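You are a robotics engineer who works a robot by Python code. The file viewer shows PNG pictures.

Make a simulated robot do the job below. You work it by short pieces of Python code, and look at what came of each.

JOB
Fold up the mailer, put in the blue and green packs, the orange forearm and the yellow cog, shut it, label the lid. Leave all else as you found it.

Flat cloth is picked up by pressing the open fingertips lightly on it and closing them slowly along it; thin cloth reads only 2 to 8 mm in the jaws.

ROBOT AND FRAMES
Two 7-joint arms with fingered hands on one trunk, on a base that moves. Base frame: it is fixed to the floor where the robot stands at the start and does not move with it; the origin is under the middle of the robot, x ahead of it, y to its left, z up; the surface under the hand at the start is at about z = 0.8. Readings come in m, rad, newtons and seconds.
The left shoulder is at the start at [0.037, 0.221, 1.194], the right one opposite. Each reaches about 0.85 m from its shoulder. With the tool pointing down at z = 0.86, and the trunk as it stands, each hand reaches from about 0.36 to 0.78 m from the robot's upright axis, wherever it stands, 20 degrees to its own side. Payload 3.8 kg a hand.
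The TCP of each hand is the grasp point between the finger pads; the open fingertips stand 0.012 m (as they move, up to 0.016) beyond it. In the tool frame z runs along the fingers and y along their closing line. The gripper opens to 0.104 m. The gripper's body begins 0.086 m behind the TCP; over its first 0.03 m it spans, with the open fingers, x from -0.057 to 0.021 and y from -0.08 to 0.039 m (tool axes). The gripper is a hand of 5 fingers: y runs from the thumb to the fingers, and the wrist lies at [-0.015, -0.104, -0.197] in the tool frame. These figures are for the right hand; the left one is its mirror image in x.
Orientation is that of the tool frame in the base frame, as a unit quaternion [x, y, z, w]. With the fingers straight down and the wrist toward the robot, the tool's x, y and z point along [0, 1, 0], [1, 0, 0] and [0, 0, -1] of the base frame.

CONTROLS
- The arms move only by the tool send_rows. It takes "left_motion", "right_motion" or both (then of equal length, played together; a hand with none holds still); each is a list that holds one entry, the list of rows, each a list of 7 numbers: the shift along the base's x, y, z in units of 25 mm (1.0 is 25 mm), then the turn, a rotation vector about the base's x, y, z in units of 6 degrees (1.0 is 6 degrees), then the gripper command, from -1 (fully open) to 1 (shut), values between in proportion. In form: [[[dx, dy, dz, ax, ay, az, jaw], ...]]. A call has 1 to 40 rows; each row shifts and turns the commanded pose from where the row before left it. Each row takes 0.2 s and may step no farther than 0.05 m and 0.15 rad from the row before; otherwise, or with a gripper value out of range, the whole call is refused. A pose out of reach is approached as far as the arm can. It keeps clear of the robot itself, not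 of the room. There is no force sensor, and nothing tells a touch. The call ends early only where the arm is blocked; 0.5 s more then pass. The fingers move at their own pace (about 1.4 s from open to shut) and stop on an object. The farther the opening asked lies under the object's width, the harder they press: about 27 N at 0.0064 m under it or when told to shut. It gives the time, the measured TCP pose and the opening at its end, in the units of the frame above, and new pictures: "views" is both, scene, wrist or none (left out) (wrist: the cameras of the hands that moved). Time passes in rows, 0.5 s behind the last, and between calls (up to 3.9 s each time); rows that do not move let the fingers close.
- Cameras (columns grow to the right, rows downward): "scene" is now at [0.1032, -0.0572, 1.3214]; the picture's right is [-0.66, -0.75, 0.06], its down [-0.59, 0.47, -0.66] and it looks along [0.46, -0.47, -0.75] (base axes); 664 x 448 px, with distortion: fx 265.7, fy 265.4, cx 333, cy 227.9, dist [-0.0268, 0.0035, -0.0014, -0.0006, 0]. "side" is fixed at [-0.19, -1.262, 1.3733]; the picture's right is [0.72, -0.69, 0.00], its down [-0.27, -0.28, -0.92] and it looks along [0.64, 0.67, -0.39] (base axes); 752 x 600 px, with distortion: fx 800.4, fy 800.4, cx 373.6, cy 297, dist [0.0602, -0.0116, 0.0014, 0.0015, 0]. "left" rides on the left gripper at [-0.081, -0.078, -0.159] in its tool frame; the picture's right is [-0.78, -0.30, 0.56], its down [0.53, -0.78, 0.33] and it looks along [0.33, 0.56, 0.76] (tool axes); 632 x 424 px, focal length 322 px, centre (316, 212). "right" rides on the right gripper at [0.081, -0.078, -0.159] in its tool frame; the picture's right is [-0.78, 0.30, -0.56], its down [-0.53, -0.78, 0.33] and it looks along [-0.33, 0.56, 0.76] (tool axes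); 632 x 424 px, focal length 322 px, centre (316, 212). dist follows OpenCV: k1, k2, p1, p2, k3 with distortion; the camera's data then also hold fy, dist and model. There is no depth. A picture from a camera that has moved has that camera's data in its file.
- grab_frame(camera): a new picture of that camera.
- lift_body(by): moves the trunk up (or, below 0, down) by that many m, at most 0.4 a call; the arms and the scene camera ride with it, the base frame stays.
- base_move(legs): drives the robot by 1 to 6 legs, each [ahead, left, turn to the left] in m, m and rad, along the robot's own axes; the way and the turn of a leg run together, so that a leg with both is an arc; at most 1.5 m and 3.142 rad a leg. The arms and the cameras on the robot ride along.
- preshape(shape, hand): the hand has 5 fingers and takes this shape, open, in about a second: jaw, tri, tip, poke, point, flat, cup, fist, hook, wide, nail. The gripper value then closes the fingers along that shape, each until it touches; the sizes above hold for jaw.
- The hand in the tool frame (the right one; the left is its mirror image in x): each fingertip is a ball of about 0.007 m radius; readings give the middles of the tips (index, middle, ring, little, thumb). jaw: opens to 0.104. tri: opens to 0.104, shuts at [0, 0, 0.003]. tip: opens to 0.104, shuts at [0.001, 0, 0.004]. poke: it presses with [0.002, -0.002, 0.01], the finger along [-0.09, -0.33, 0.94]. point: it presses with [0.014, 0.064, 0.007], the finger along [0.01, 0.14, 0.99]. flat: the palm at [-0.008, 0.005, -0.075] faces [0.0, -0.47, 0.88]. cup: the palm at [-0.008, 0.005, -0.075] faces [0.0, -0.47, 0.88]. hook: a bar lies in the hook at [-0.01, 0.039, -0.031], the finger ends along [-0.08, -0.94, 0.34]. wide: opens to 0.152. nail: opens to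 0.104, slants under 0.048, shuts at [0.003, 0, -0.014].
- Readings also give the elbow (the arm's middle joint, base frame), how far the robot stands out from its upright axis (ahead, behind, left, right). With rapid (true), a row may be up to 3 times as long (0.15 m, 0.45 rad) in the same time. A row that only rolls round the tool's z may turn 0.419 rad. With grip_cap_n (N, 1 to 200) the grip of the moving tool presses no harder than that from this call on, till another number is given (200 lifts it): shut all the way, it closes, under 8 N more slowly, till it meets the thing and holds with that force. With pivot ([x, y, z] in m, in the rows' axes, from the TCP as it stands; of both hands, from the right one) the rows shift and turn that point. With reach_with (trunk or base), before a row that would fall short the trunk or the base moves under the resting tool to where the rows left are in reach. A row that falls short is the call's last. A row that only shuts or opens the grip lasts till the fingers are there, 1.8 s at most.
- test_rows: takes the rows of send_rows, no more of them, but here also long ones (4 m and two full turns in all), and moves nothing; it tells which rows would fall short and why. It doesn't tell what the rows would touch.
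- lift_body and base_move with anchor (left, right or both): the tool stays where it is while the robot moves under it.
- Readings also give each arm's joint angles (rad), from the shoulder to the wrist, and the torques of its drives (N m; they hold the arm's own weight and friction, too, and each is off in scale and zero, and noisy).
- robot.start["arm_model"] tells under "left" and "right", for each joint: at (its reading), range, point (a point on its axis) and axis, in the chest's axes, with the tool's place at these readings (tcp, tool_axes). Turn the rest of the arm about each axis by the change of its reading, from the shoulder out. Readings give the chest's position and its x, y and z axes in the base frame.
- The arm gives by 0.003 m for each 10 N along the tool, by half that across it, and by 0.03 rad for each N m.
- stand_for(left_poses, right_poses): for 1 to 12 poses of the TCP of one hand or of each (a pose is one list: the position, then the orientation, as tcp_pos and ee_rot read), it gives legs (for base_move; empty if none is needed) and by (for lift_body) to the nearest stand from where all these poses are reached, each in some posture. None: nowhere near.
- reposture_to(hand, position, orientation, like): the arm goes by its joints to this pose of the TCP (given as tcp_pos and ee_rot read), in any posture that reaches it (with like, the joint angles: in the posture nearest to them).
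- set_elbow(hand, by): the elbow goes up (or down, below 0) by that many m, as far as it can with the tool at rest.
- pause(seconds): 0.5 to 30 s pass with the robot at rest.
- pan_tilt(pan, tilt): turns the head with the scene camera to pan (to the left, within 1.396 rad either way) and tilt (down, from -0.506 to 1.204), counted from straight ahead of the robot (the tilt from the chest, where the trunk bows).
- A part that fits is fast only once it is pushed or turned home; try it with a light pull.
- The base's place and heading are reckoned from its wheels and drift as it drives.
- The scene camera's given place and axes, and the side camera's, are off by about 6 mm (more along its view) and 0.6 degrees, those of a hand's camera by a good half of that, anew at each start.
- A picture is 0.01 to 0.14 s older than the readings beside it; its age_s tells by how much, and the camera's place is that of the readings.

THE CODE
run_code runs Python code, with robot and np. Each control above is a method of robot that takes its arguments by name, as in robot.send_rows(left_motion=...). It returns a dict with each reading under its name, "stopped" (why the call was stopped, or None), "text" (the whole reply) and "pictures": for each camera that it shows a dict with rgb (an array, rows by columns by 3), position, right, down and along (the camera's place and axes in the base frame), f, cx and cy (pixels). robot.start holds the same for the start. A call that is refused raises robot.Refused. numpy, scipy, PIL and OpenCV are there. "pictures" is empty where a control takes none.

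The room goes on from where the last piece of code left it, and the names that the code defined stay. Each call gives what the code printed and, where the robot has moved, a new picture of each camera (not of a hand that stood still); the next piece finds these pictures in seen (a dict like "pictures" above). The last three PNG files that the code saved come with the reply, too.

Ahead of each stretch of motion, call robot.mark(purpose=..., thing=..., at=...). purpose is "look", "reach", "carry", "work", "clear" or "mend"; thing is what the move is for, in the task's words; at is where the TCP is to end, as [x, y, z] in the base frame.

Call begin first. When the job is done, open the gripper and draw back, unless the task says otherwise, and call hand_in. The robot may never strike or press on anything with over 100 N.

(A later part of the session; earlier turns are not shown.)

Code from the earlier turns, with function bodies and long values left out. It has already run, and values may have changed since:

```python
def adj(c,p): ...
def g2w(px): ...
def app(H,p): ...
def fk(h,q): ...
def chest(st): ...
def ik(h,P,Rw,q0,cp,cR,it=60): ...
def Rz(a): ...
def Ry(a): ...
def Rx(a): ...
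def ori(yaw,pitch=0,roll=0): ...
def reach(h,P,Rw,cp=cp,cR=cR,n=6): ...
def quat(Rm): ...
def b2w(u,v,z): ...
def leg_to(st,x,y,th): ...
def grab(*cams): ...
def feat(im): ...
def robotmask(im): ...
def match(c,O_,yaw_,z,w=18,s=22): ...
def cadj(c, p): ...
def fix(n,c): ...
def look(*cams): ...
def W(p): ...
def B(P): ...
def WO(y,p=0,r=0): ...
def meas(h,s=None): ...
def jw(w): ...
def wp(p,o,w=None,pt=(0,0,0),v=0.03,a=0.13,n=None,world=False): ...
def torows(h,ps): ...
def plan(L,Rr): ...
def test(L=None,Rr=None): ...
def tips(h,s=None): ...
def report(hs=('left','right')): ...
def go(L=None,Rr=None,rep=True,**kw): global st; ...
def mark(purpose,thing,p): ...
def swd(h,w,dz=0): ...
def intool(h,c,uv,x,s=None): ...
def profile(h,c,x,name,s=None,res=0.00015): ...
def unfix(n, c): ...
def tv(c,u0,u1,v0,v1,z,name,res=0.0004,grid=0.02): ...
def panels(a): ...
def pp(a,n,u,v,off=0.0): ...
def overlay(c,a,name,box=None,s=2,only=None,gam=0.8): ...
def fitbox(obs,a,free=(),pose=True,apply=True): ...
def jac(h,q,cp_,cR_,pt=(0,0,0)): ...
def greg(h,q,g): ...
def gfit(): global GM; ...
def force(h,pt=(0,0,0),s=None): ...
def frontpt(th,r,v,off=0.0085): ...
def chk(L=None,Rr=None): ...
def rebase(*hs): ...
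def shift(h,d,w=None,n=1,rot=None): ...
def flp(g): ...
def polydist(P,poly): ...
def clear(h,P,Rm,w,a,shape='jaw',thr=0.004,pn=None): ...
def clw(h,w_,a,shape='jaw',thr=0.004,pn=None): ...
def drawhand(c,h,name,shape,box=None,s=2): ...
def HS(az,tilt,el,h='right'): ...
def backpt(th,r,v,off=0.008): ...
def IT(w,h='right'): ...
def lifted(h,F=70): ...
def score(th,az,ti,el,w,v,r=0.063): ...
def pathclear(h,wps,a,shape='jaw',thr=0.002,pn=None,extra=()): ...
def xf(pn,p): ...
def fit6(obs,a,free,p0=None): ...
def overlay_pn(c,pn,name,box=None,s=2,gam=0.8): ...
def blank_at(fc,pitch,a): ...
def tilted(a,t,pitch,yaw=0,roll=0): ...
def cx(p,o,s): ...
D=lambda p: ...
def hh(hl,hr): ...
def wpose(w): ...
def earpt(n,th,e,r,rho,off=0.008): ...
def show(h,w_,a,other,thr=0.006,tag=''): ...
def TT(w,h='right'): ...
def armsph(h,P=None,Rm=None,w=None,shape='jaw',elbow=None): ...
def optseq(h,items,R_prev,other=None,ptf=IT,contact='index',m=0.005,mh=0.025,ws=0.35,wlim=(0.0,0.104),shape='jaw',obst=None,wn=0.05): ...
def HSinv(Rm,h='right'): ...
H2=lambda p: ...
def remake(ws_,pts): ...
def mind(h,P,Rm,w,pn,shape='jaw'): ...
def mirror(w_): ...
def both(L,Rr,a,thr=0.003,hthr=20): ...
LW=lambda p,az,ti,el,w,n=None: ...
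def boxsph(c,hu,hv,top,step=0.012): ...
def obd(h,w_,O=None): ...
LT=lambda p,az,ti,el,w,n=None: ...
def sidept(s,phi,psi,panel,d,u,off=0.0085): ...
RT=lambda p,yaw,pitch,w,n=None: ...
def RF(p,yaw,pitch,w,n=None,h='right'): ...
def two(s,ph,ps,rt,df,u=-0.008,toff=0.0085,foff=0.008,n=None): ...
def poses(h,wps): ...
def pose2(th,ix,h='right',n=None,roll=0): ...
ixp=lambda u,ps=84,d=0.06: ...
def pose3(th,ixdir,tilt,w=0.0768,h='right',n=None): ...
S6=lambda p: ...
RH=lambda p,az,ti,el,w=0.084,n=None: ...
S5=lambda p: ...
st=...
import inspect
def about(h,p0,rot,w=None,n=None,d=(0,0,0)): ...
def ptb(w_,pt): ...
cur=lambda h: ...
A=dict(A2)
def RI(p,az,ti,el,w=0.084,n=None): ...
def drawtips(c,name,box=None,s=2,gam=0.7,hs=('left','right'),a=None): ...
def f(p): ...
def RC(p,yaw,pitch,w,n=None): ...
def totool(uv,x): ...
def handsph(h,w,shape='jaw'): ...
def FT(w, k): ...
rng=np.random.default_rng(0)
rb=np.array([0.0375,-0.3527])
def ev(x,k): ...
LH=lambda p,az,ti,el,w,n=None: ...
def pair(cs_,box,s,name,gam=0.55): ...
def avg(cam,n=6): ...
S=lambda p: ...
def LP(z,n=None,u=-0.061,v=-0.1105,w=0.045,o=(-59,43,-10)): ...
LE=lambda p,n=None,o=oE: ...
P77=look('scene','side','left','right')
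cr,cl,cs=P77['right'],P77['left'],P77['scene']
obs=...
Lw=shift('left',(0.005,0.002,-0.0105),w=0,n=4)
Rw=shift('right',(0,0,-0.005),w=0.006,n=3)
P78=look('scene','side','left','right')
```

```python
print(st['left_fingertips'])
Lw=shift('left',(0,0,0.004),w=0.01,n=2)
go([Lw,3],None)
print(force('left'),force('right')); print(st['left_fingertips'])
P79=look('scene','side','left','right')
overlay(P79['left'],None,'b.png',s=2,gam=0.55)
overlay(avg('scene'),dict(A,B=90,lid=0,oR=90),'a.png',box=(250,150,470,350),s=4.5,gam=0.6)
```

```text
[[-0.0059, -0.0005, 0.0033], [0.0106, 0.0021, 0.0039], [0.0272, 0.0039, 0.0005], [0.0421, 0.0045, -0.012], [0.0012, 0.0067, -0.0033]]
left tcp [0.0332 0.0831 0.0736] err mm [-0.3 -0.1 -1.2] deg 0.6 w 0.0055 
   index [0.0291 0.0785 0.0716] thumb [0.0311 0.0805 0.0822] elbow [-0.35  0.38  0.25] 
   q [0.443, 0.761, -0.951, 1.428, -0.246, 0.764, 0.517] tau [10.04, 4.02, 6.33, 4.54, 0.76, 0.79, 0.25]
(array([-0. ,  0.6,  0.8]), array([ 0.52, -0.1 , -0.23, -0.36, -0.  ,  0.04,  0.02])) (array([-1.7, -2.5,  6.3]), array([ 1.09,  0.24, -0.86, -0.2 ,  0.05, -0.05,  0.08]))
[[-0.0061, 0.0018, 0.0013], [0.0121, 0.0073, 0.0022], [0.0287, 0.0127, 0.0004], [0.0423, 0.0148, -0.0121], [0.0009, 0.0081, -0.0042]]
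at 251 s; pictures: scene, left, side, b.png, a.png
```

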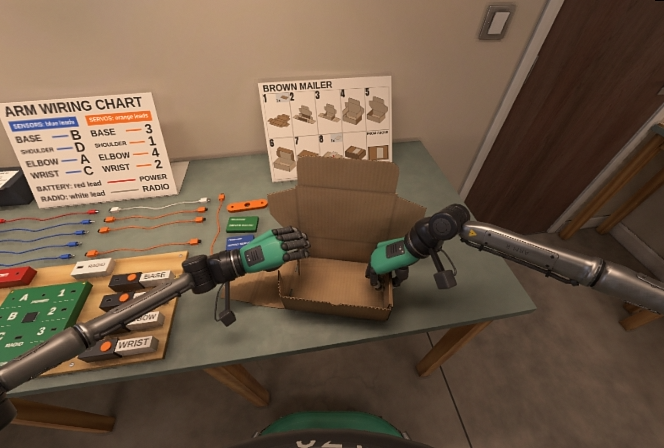

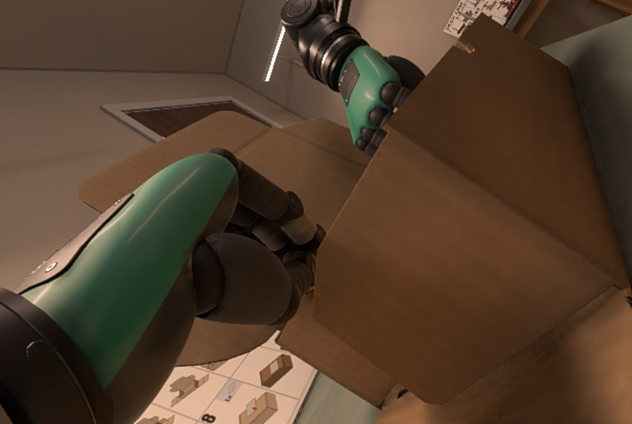

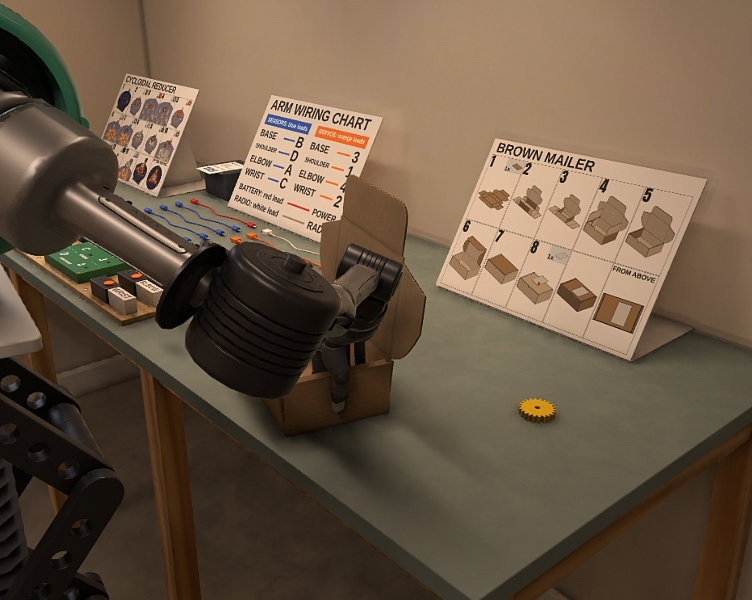

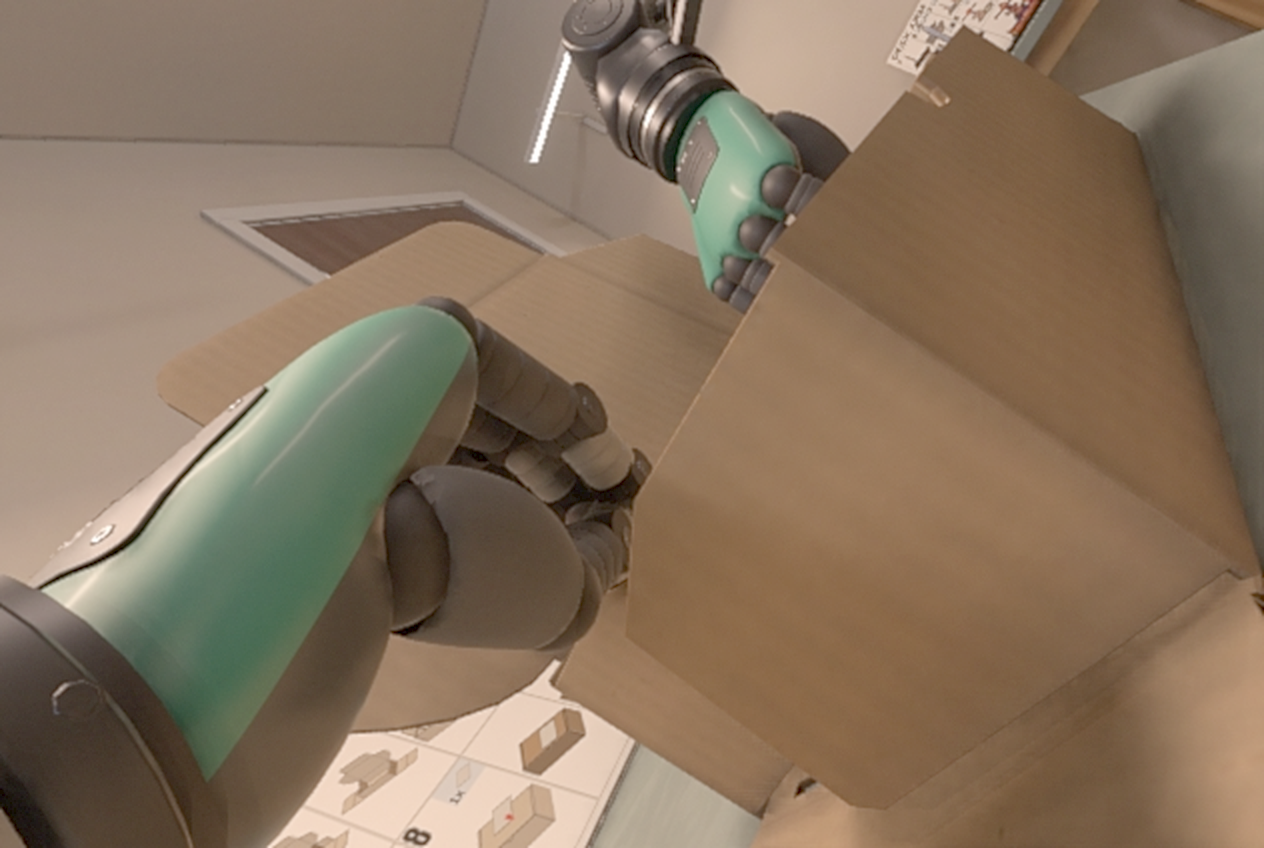

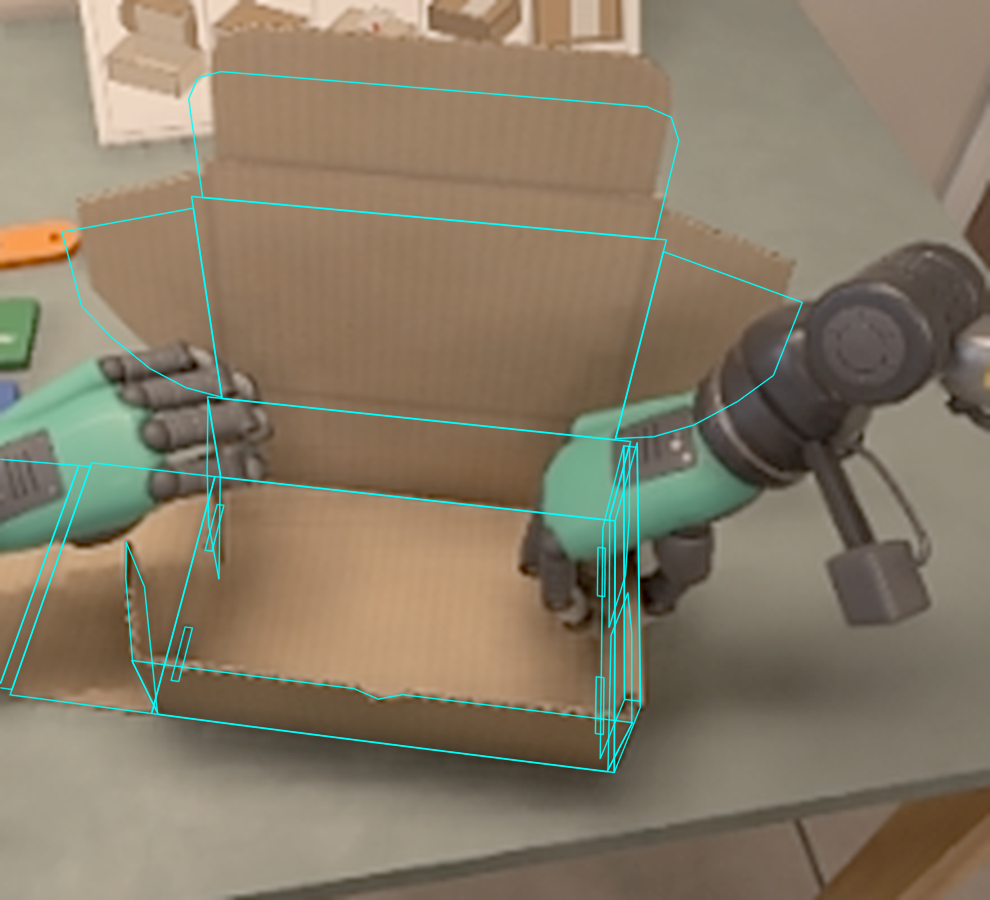

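```python
Lw=shift('left',(0.001,-0.003,-0.0115),w=0.01,n=4)
go([Lw,1],None)
print(force('left'),force('right')); print(st['left_fingertips'])
P80=look('scene','side','left','right')
overlay(P80['left'],None,'b.png',s=2,gam=0.55)
overlay(avg('scene'),dict(A,B=90,lid=0,oR=90),'a.png',box=(250,150,470,350),s=4.5,gam=0.6)
overlay(P80['right'],None,'c.png',s=2,gam=0.55)
```

```text
left tcp [0.0334 0.0774 0.0725] err mm [-1.1 -2.9  9.2] deg 0.5 w 0.0056 
   index [0.0293 0.0727 0.0705] thumb [0.0324 0.0766 0.0801] elbow [-0.35  0.37  0.25] 
   q [0.447, 0.744, -0.955, 1.408, -0.25, 0.771, 0.508] tau [2.7, 7.03, 0.09, -2.57, -1.24, -1.91, 0.17]
(array([-1.8, -0.2, 19.2]), array([ 0.6 , -0.07, -0.74, -0.59,  0.16,  0.05, -0.01])) (array([ 1.4, -0.5,  4.1]), array([ 1.25, -0.42, -0.79, -0.31,  0.02,  0.03,  0.01]))
[[-0.0061, 0.0018, 0.0013], [0.0121, 0.0056, 0.0022], [0.0287, 0.0127, 0.0004], [0.0423, 0.0148, -0.0121], [0.0021, 0.0062, -0.0041]]
at 252 s; pictures: scene, left, side, b.png, a.png, c.png
```

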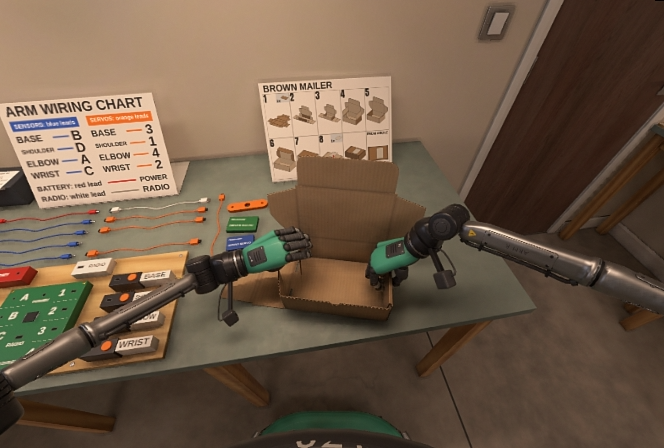

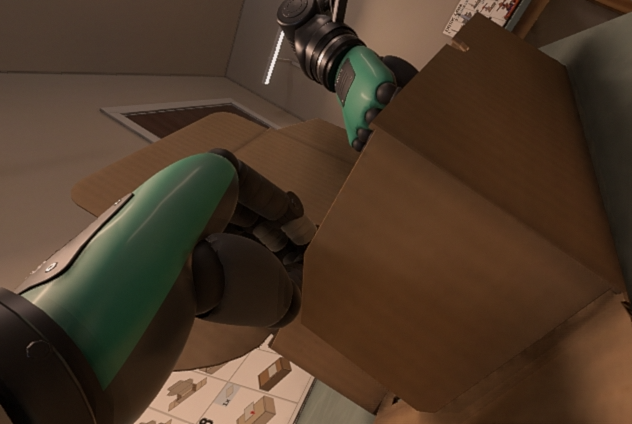

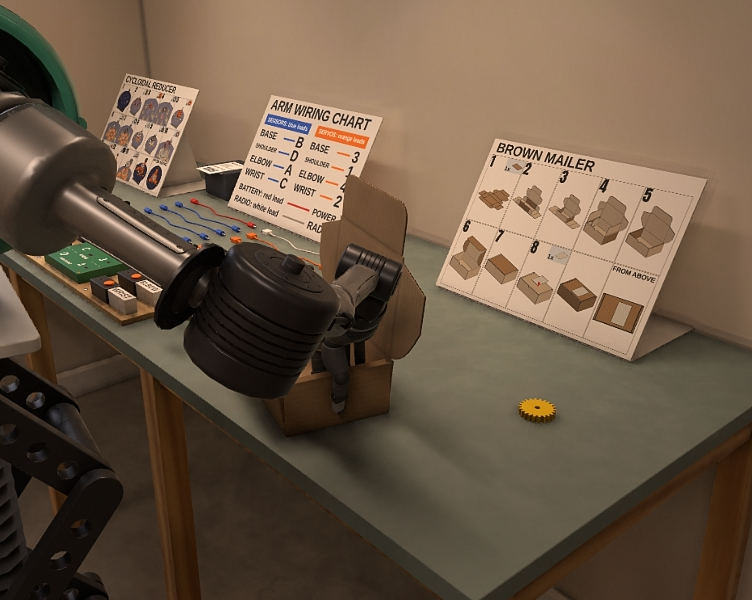

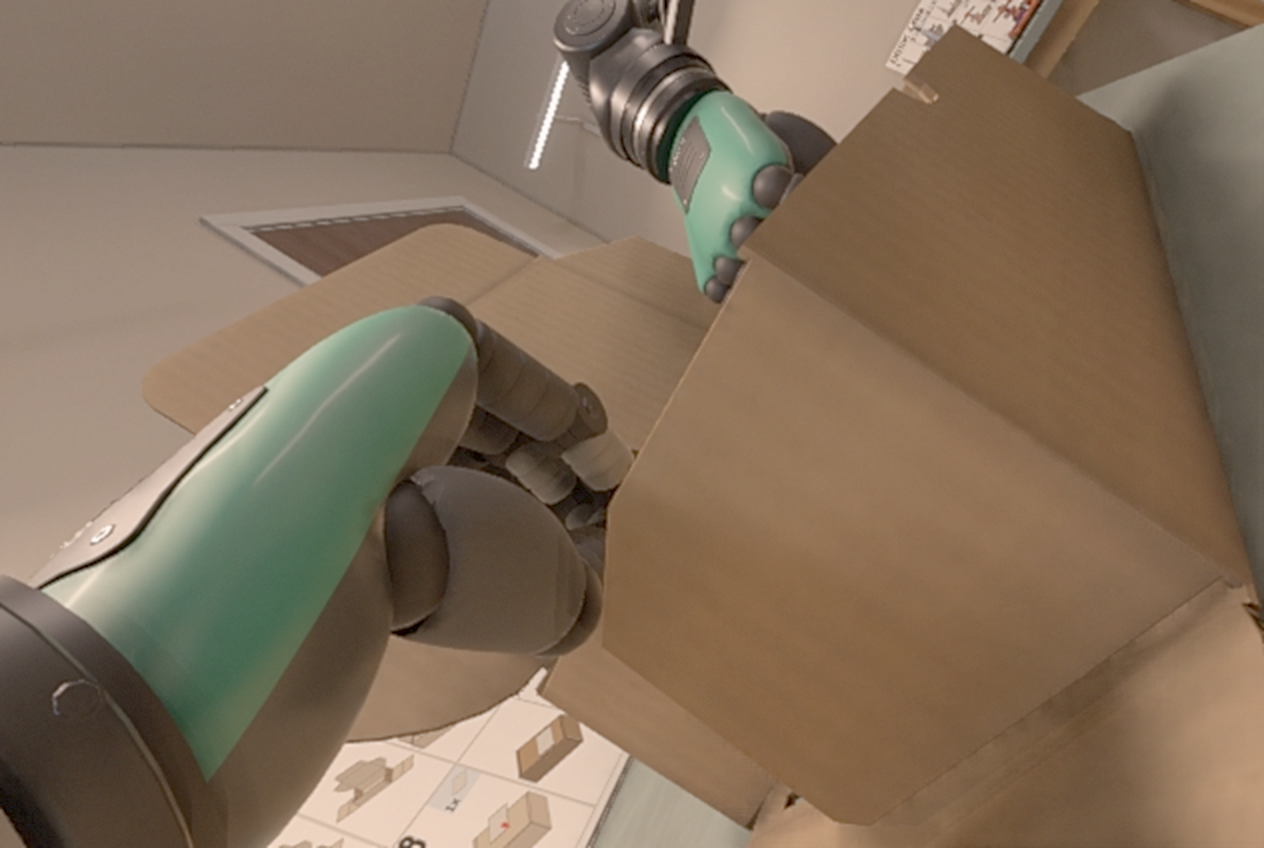

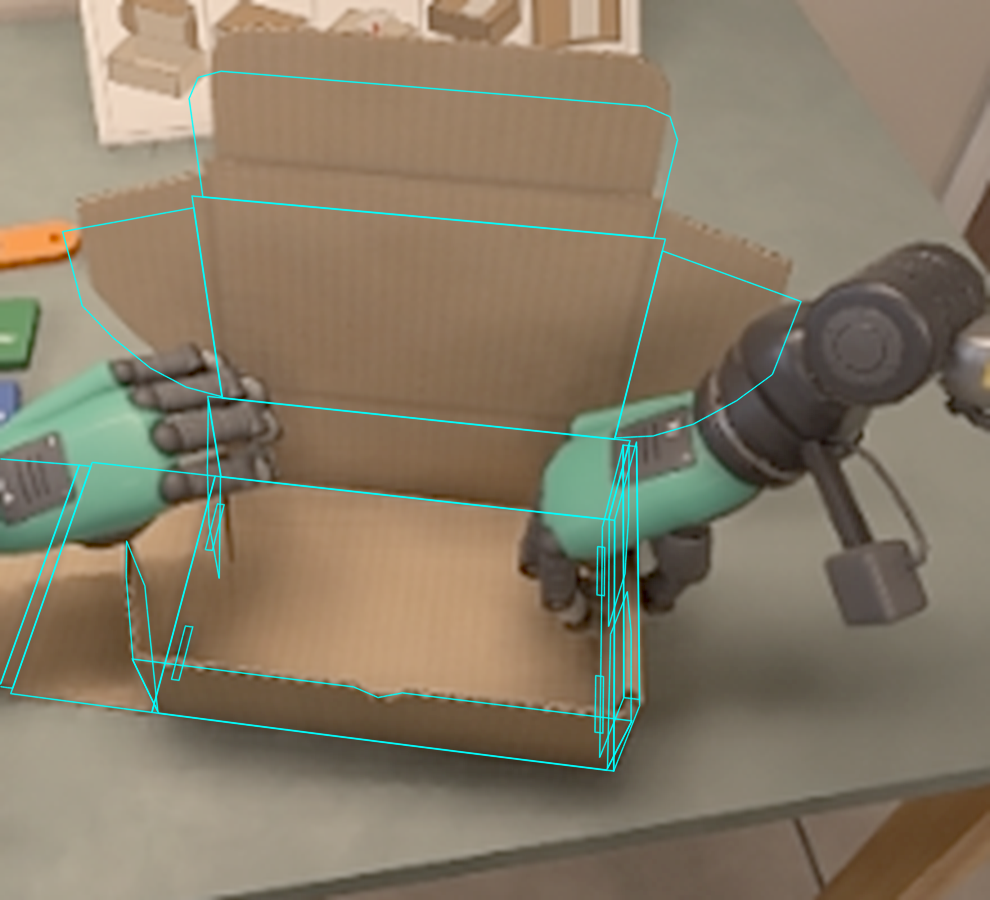

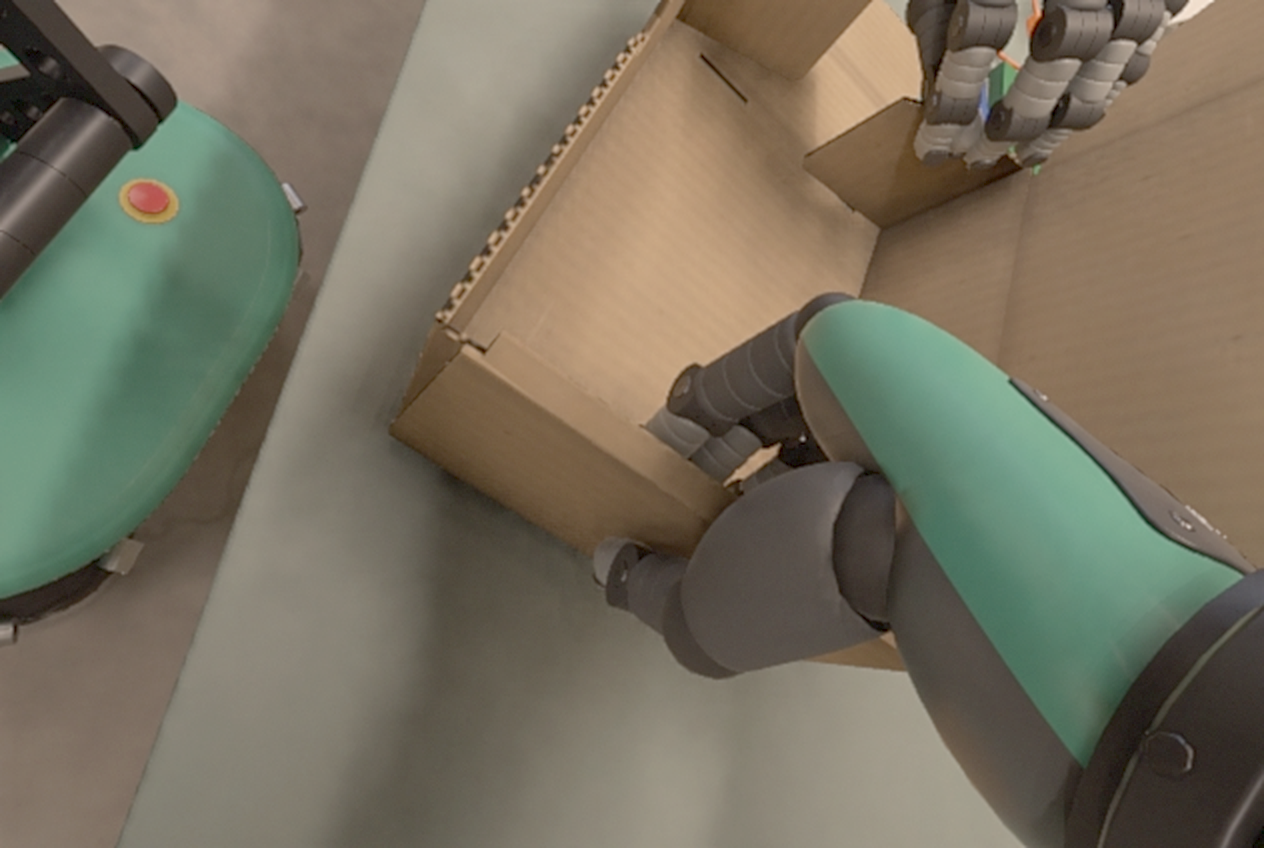

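```python
Lw=shift('left',(-0.008,0.0,0.001),w=0.01,n=3)
go([Lw,1],None)
print(force('left'),force('right')); print(st['left_fingertips'])
P81=look('scene','side','left','right')
overlay(avg('scene'),dict(A,B=90,lid=0,oR=90),'a.png',box=(250,150,470,350),s=4.5,gam=0.6)
overlay(P81['right'],None,'c.png',s=2,gam=0.55)
```

```text
left tcp [0.023  0.0782 0.0719] err mm [-3.5 -2.1  7.6] deg 0.4 w 0.0074 
   index [0.0202 0.0649 0.0758] thumb [0.0238 0.0802 0.0694] elbow [-0.36  0.38  0.25] 
   q [0.419, 0.763, -0.946, 1.445, -0.243, 0.759, 0.494] tau [4.11, 8.8, 2.94, -1.68, -0.69, -2.26, 0.07]
(array([-3.9, -3. , 16.1]), array([-0.05,  0.5 , -0.45,  0.48,  0.13, -0.09,  0.01])) (array([2.1, 0.8, 3.2]), array([ 1.07, -0.67, -0.55, -0.48,  0.02,  0.07,  0.  ]))
[[-0.0063, 0.0119, 0.0042], [0.0115, 0.0115, 0.0031], [0.0287, 0.0127, 0.0004], [0.0423, 0.0148, -0.0121], [0.0004, -0.0032, 0.0006]]
at 254 s; pictures: scene, left, side, a.png, c.png
```

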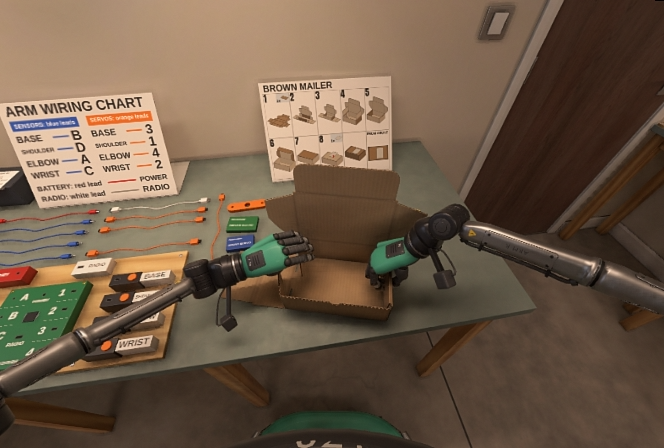

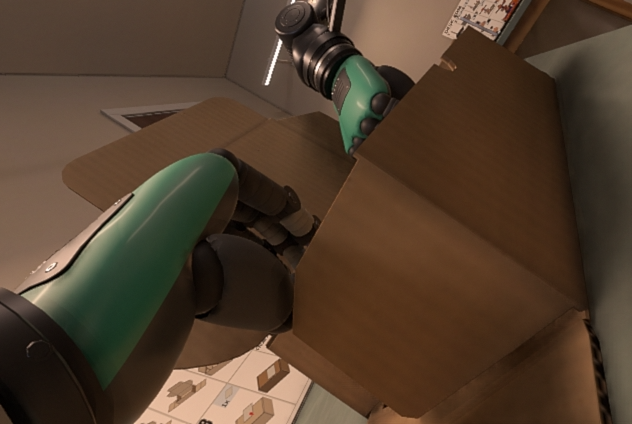

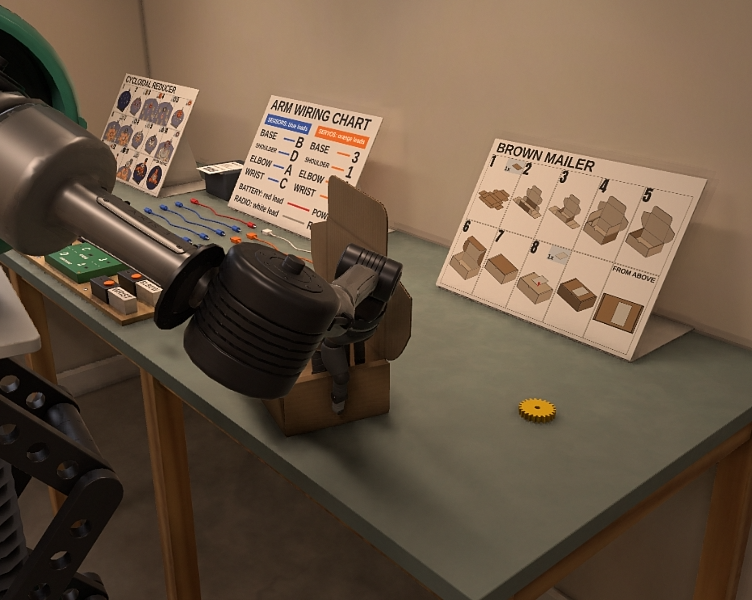

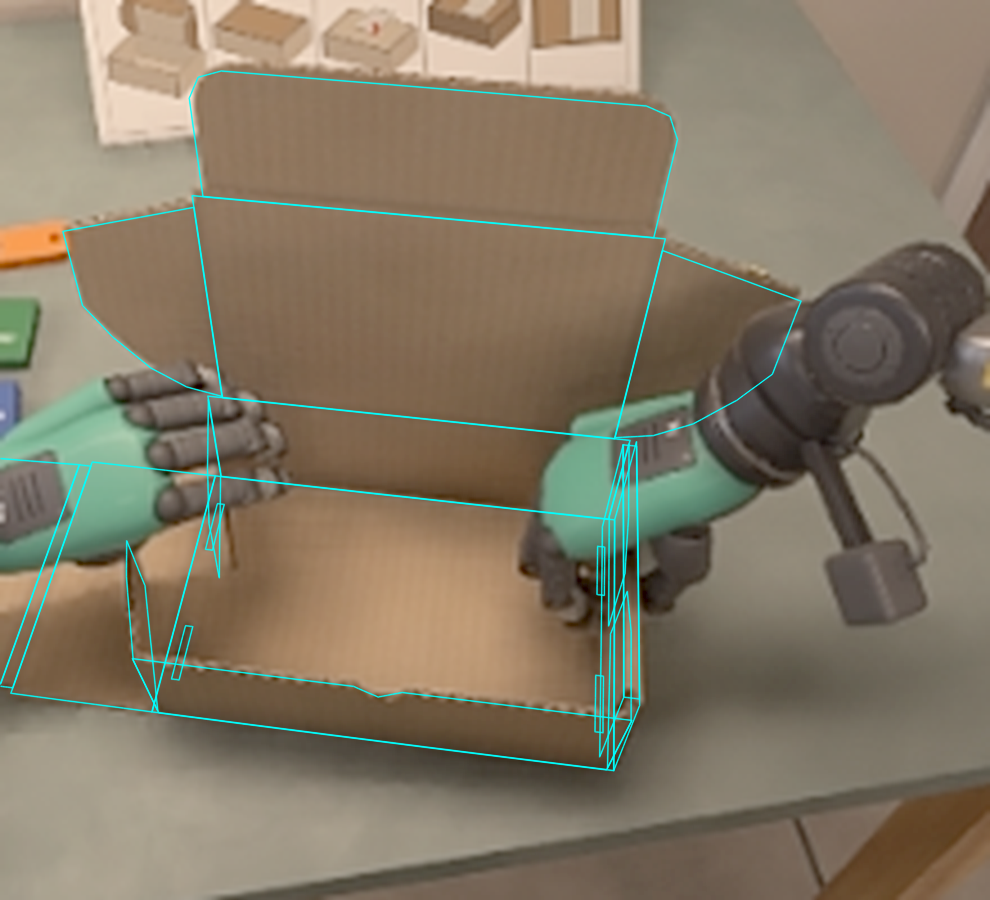

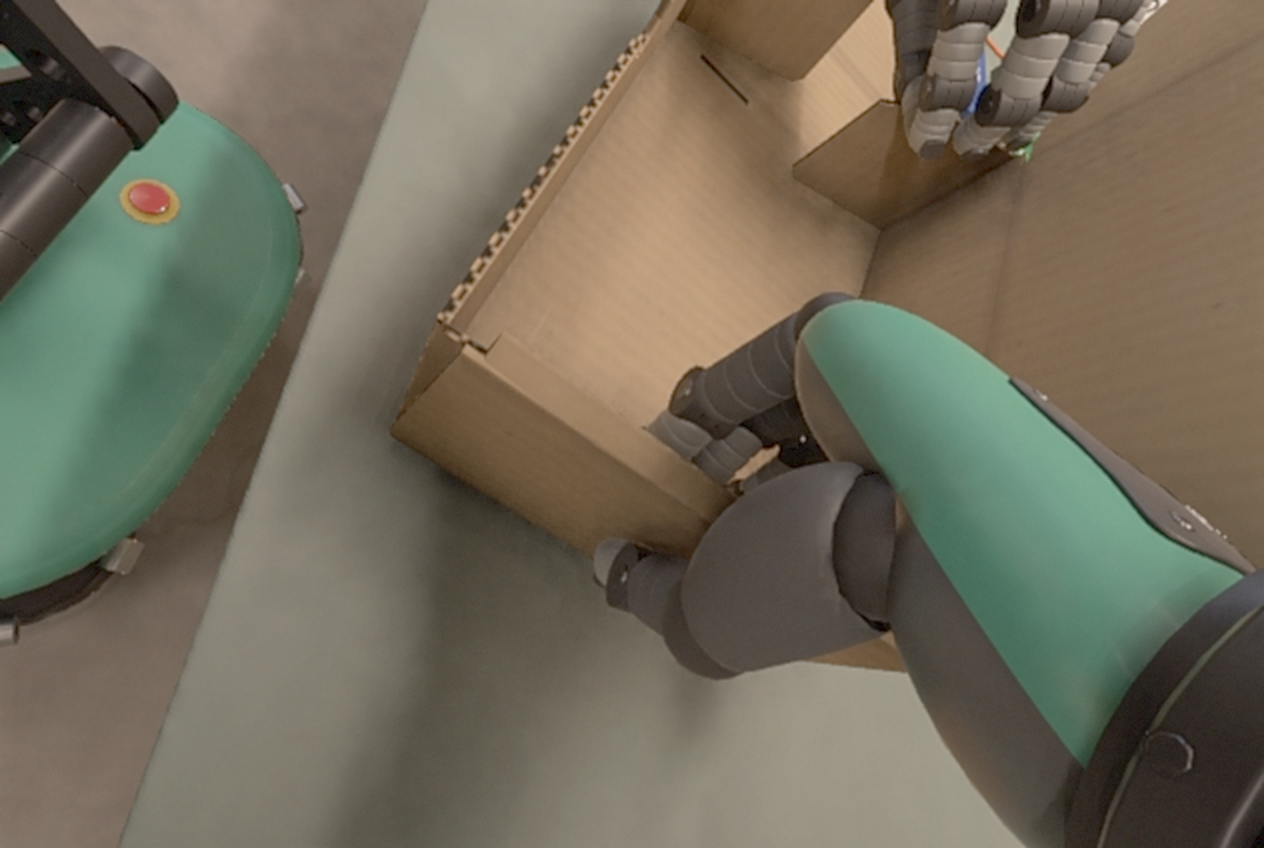

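```python
A.update(B=89.5,lid=0,oR=90,eBL=106); A90=dict(A,F=90)
for w,o,u in [(0.018,(-66,52,-10),-0.061),(0.018,(-68,55,-8),-0.061),(0.02,(-70,56,-8),-0.061),(0.018,(-62,56,-10),-0.06),(0.02,(-66,58,-10),-0.061),(0.024,(-70,58,-10),-0.061)]:
    w_=LP(0.084,w=w,o=o,u=u); show('left',w_,A90,cur('right'),thr=0.006,tag=str((w,o))+str(ptb(w_,TT(w))))
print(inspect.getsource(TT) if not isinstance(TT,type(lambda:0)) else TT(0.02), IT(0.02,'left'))
```

```text
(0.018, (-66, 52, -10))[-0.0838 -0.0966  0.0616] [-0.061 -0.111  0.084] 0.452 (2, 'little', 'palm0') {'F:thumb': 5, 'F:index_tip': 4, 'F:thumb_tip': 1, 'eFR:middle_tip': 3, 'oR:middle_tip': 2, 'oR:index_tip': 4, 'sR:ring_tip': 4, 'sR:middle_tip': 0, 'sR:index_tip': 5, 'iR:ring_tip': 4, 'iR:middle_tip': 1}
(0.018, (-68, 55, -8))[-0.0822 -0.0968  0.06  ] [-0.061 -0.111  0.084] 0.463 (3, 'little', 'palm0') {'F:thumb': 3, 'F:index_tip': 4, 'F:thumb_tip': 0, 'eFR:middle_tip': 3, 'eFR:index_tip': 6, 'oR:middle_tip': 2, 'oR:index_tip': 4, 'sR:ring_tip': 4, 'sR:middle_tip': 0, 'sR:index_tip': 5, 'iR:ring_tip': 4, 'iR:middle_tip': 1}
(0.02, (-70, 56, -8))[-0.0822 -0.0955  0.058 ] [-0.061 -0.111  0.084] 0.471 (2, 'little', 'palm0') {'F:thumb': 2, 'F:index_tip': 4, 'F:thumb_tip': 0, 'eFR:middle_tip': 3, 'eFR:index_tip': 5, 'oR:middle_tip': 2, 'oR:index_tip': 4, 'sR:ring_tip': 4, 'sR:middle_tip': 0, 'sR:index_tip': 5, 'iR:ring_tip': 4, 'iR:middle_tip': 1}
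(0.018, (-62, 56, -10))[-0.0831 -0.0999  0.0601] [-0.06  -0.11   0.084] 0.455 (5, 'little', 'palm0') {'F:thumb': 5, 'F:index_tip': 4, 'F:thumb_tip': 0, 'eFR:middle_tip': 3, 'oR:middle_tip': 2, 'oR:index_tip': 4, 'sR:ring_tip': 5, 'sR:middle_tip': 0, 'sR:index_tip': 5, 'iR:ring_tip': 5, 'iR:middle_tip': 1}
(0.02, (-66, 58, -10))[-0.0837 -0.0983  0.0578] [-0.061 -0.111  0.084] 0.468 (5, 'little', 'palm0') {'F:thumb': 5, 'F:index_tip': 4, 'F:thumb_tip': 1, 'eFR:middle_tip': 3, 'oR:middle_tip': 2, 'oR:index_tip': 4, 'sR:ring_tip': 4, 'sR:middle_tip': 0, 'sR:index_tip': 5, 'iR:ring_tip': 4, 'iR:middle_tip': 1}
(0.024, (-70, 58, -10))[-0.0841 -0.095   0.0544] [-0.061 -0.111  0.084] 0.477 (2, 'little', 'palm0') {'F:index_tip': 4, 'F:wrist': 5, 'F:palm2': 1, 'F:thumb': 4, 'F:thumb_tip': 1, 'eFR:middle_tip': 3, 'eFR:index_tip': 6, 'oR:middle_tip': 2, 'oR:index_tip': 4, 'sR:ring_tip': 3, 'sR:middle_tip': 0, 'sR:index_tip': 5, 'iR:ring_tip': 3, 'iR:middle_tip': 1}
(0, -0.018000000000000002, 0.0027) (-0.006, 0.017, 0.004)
at 254 s; pictures: none, as the robot has not moved
```

```python
pn={k:v for k,v in panels(A90).items() if k in('F','eFR','oR','sR','iR','eFL')}; Rpp=cur('right')
def ev(x):
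    yaw,pitch,roll,w,u=x; w_=LP(0.084,w=w,o=(yaw,pitch,roll),u=u); ps=wpose(w_)
    c=clear('left',*ps,A90,thr=0.012,pn=pn); oth=min([v for (p_,n),v in c.items() if n not in('middle','middle_tip','thumb','thumb_tip')]+[12]); tb=min([v for (p_,n),v in c.items() if n=='thumb']+[12])
    th=ptb(w_,TT(w)); d=hh(ps,Rpp)[0]; wr=ps[0]+ps[1]@np.array([0.015,-0.104,-0.197]); r=np.linalg.norm(wr[:2]-rb)
    return min(oth*3+3,tb*3+9,d,(r-0.22)*400,(0.068-th[2])*3000,(th[1]+0.108)*3000)-abs(th[0]+0.0815)*4000,oth,tb,d,round(r,3),th
for rep in range(2):
    best=None
    for it in range(700):
        x=np.array([rng.uniform(-80,-20),rng.uniform(35,70),rng.uniform(-20,15),rng.uniform(0.014,0.04),rng.uniform(-0.065,-0.055)]) if it<300 else np.clip(best[1]+rng.normal(size=5)*[3,2,2,0.002,0.001],[-110,0,-25,0.014,-0.065],[-20,72,35,0.07,-0.04])
        e=ev(x)
        if best is None or e[0]>best[0][0]: best=(e,x)
    print(best[0],best[1].round(3))
```

```text
(np.float64(12.0), 3, 2, 13, np.float64(0.312), array([-0.0815, -0.0952,  0.0476])) [-67.28   63.16    2.713   0.026  -0.065]
(np.float64(12.0), 3, 5, 13, np.float64(0.251), array([-0.0815, -0.1032,  0.0627])) [-51.089  53.126  -2.99    0.014  -0.06 ]
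at 254 s; pictures: none, as the robot has not moved
```

```python
oP=(-60,58,0); wq=0.019
LQ=lambda z,u,v,n=None,o=oP: LP(z,n=n,u=u,v=v,w=wq,o=o)
Ls=[shift('left',(-0.002,0,0.028),w=0.015,n=2),LQ(0.135,-0.045,0.0,o=(-60,54,10)),LQ(0.118,-0.078,-0.085),LQ(0.095,-0.075,-0.108),LQ(0.093,-0.062,-0.1105,n=3)]
print(ptb(Ls[-1],TT(wq)))
both(Ls,None,A,thr=0.004,hthr=16); chk(Ls,None)
show('left',LQ(0.084,-0.062,-0.1105),A90,Rpp,thr=0.006)
```

```text
[-0.0814 -0.0988  0.0653]
0  L {'eBL:thumb': -8, 'eBL:thumb_tip': -4} R {}
12  L {'F:thumb_tip': 1} R {}
13  L {'F:thumb': 1, 'F:thumb_tip': -4} R {}
14 (12, 'little_tip', 'palm0') L {'F:thumb': -3, 'F:thumb_tip': -8} R {}
15 rows: ok
 [-0.062 -0.11   0.084] 0.456 (12, 'little_tip', 'index') {'F:thumb': 4, 'F:index_tip': 3, 'F:thumb_tip': -1, 'eFR:middle_tip': 3, 'eFR:index_tip': 4, 'oR:middle_tip': 2, 'oR:index_tip': 2, 'sR:middle_tip': 0, 'sR:index_tip': 3, 'iR:middle_tip': 1}
at 254 s; pictures: scene, side
```

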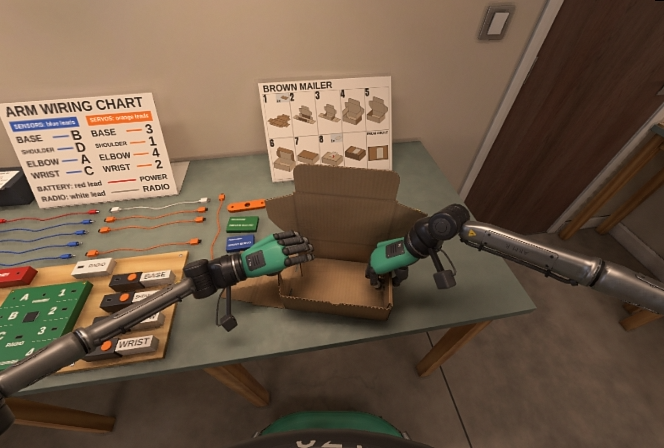

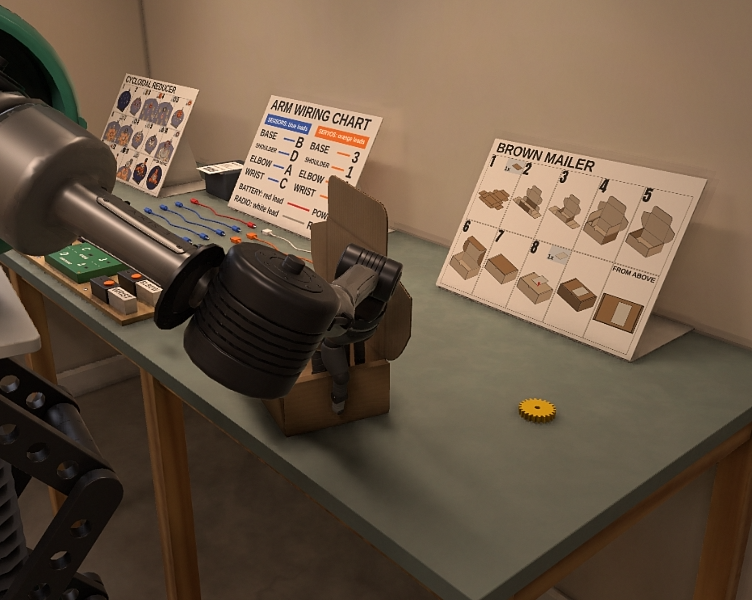

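```python
mark('work','mailer: square the front wall',Ls[-1])
go(Ls+[1],None)
print(force('left'),force('right')); print(tips('left')); print(st['left_fingertips'])
P82=look('scene','side','left','right')
cr,cl=P82['right'],P82['left']
overlay(cl,None,'b.png',s=2,gam=0.5)
drawtips(cr,'c.png',box=(180,100,380,260),s=6,gam=0.55,hs=('left',),a=A90)
overlay(avg('scene'),A90,'a.png',box=(250,150,470,350),s=4.5,gam=0.6)
```

```text
left tcp [-0.0797 -0.1052  0.0818] err mm [-1.8 -0.3  0.2] deg 0.5 w 0.0177 
   index [-0.079  -0.1187  0.0937] thumb [-0.086  -0.1012  0.0646] elbow [-0.39  0.33  0.2 ] 
   q [0.201, 0.565, -1.042, 1.742, -0.143, 0.367, 0.555] tau [7.96, 0.01, 6.27, 6.32, 0.39, 0.56, -0.03]
(array([-5.6,  2.2,  1.2]), array([ 0.18,  0.17, -0.11,  0.19, -0.11,  0.02, -0.11])) (array([ 3.3, -0.8,  4.2]), array([ 1.01, -0.65, -0.46, -0.78,  0.08,  0.06, -0.  ]))
[[-0.079  -0.1187  0.0937]
 [-0.064  -0.11    0.0926]
 [-0.0509 -0.0989  0.0954]
 [-0.0429 -0.0838  0.1037]
 [-0.086  -0.1012  0.0646]]
[[-0.0061, 0.0165, 0.0038], [0.0112, 0.0155, 0.0043], [0.0281, 0.0163, 0.0002], [0.0426, 0.0184, -0.012], [-0.0035, -0.018, 0.0037]]
at 257 s; pictures: scene, left, side, b.png, c.png, a.png
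```

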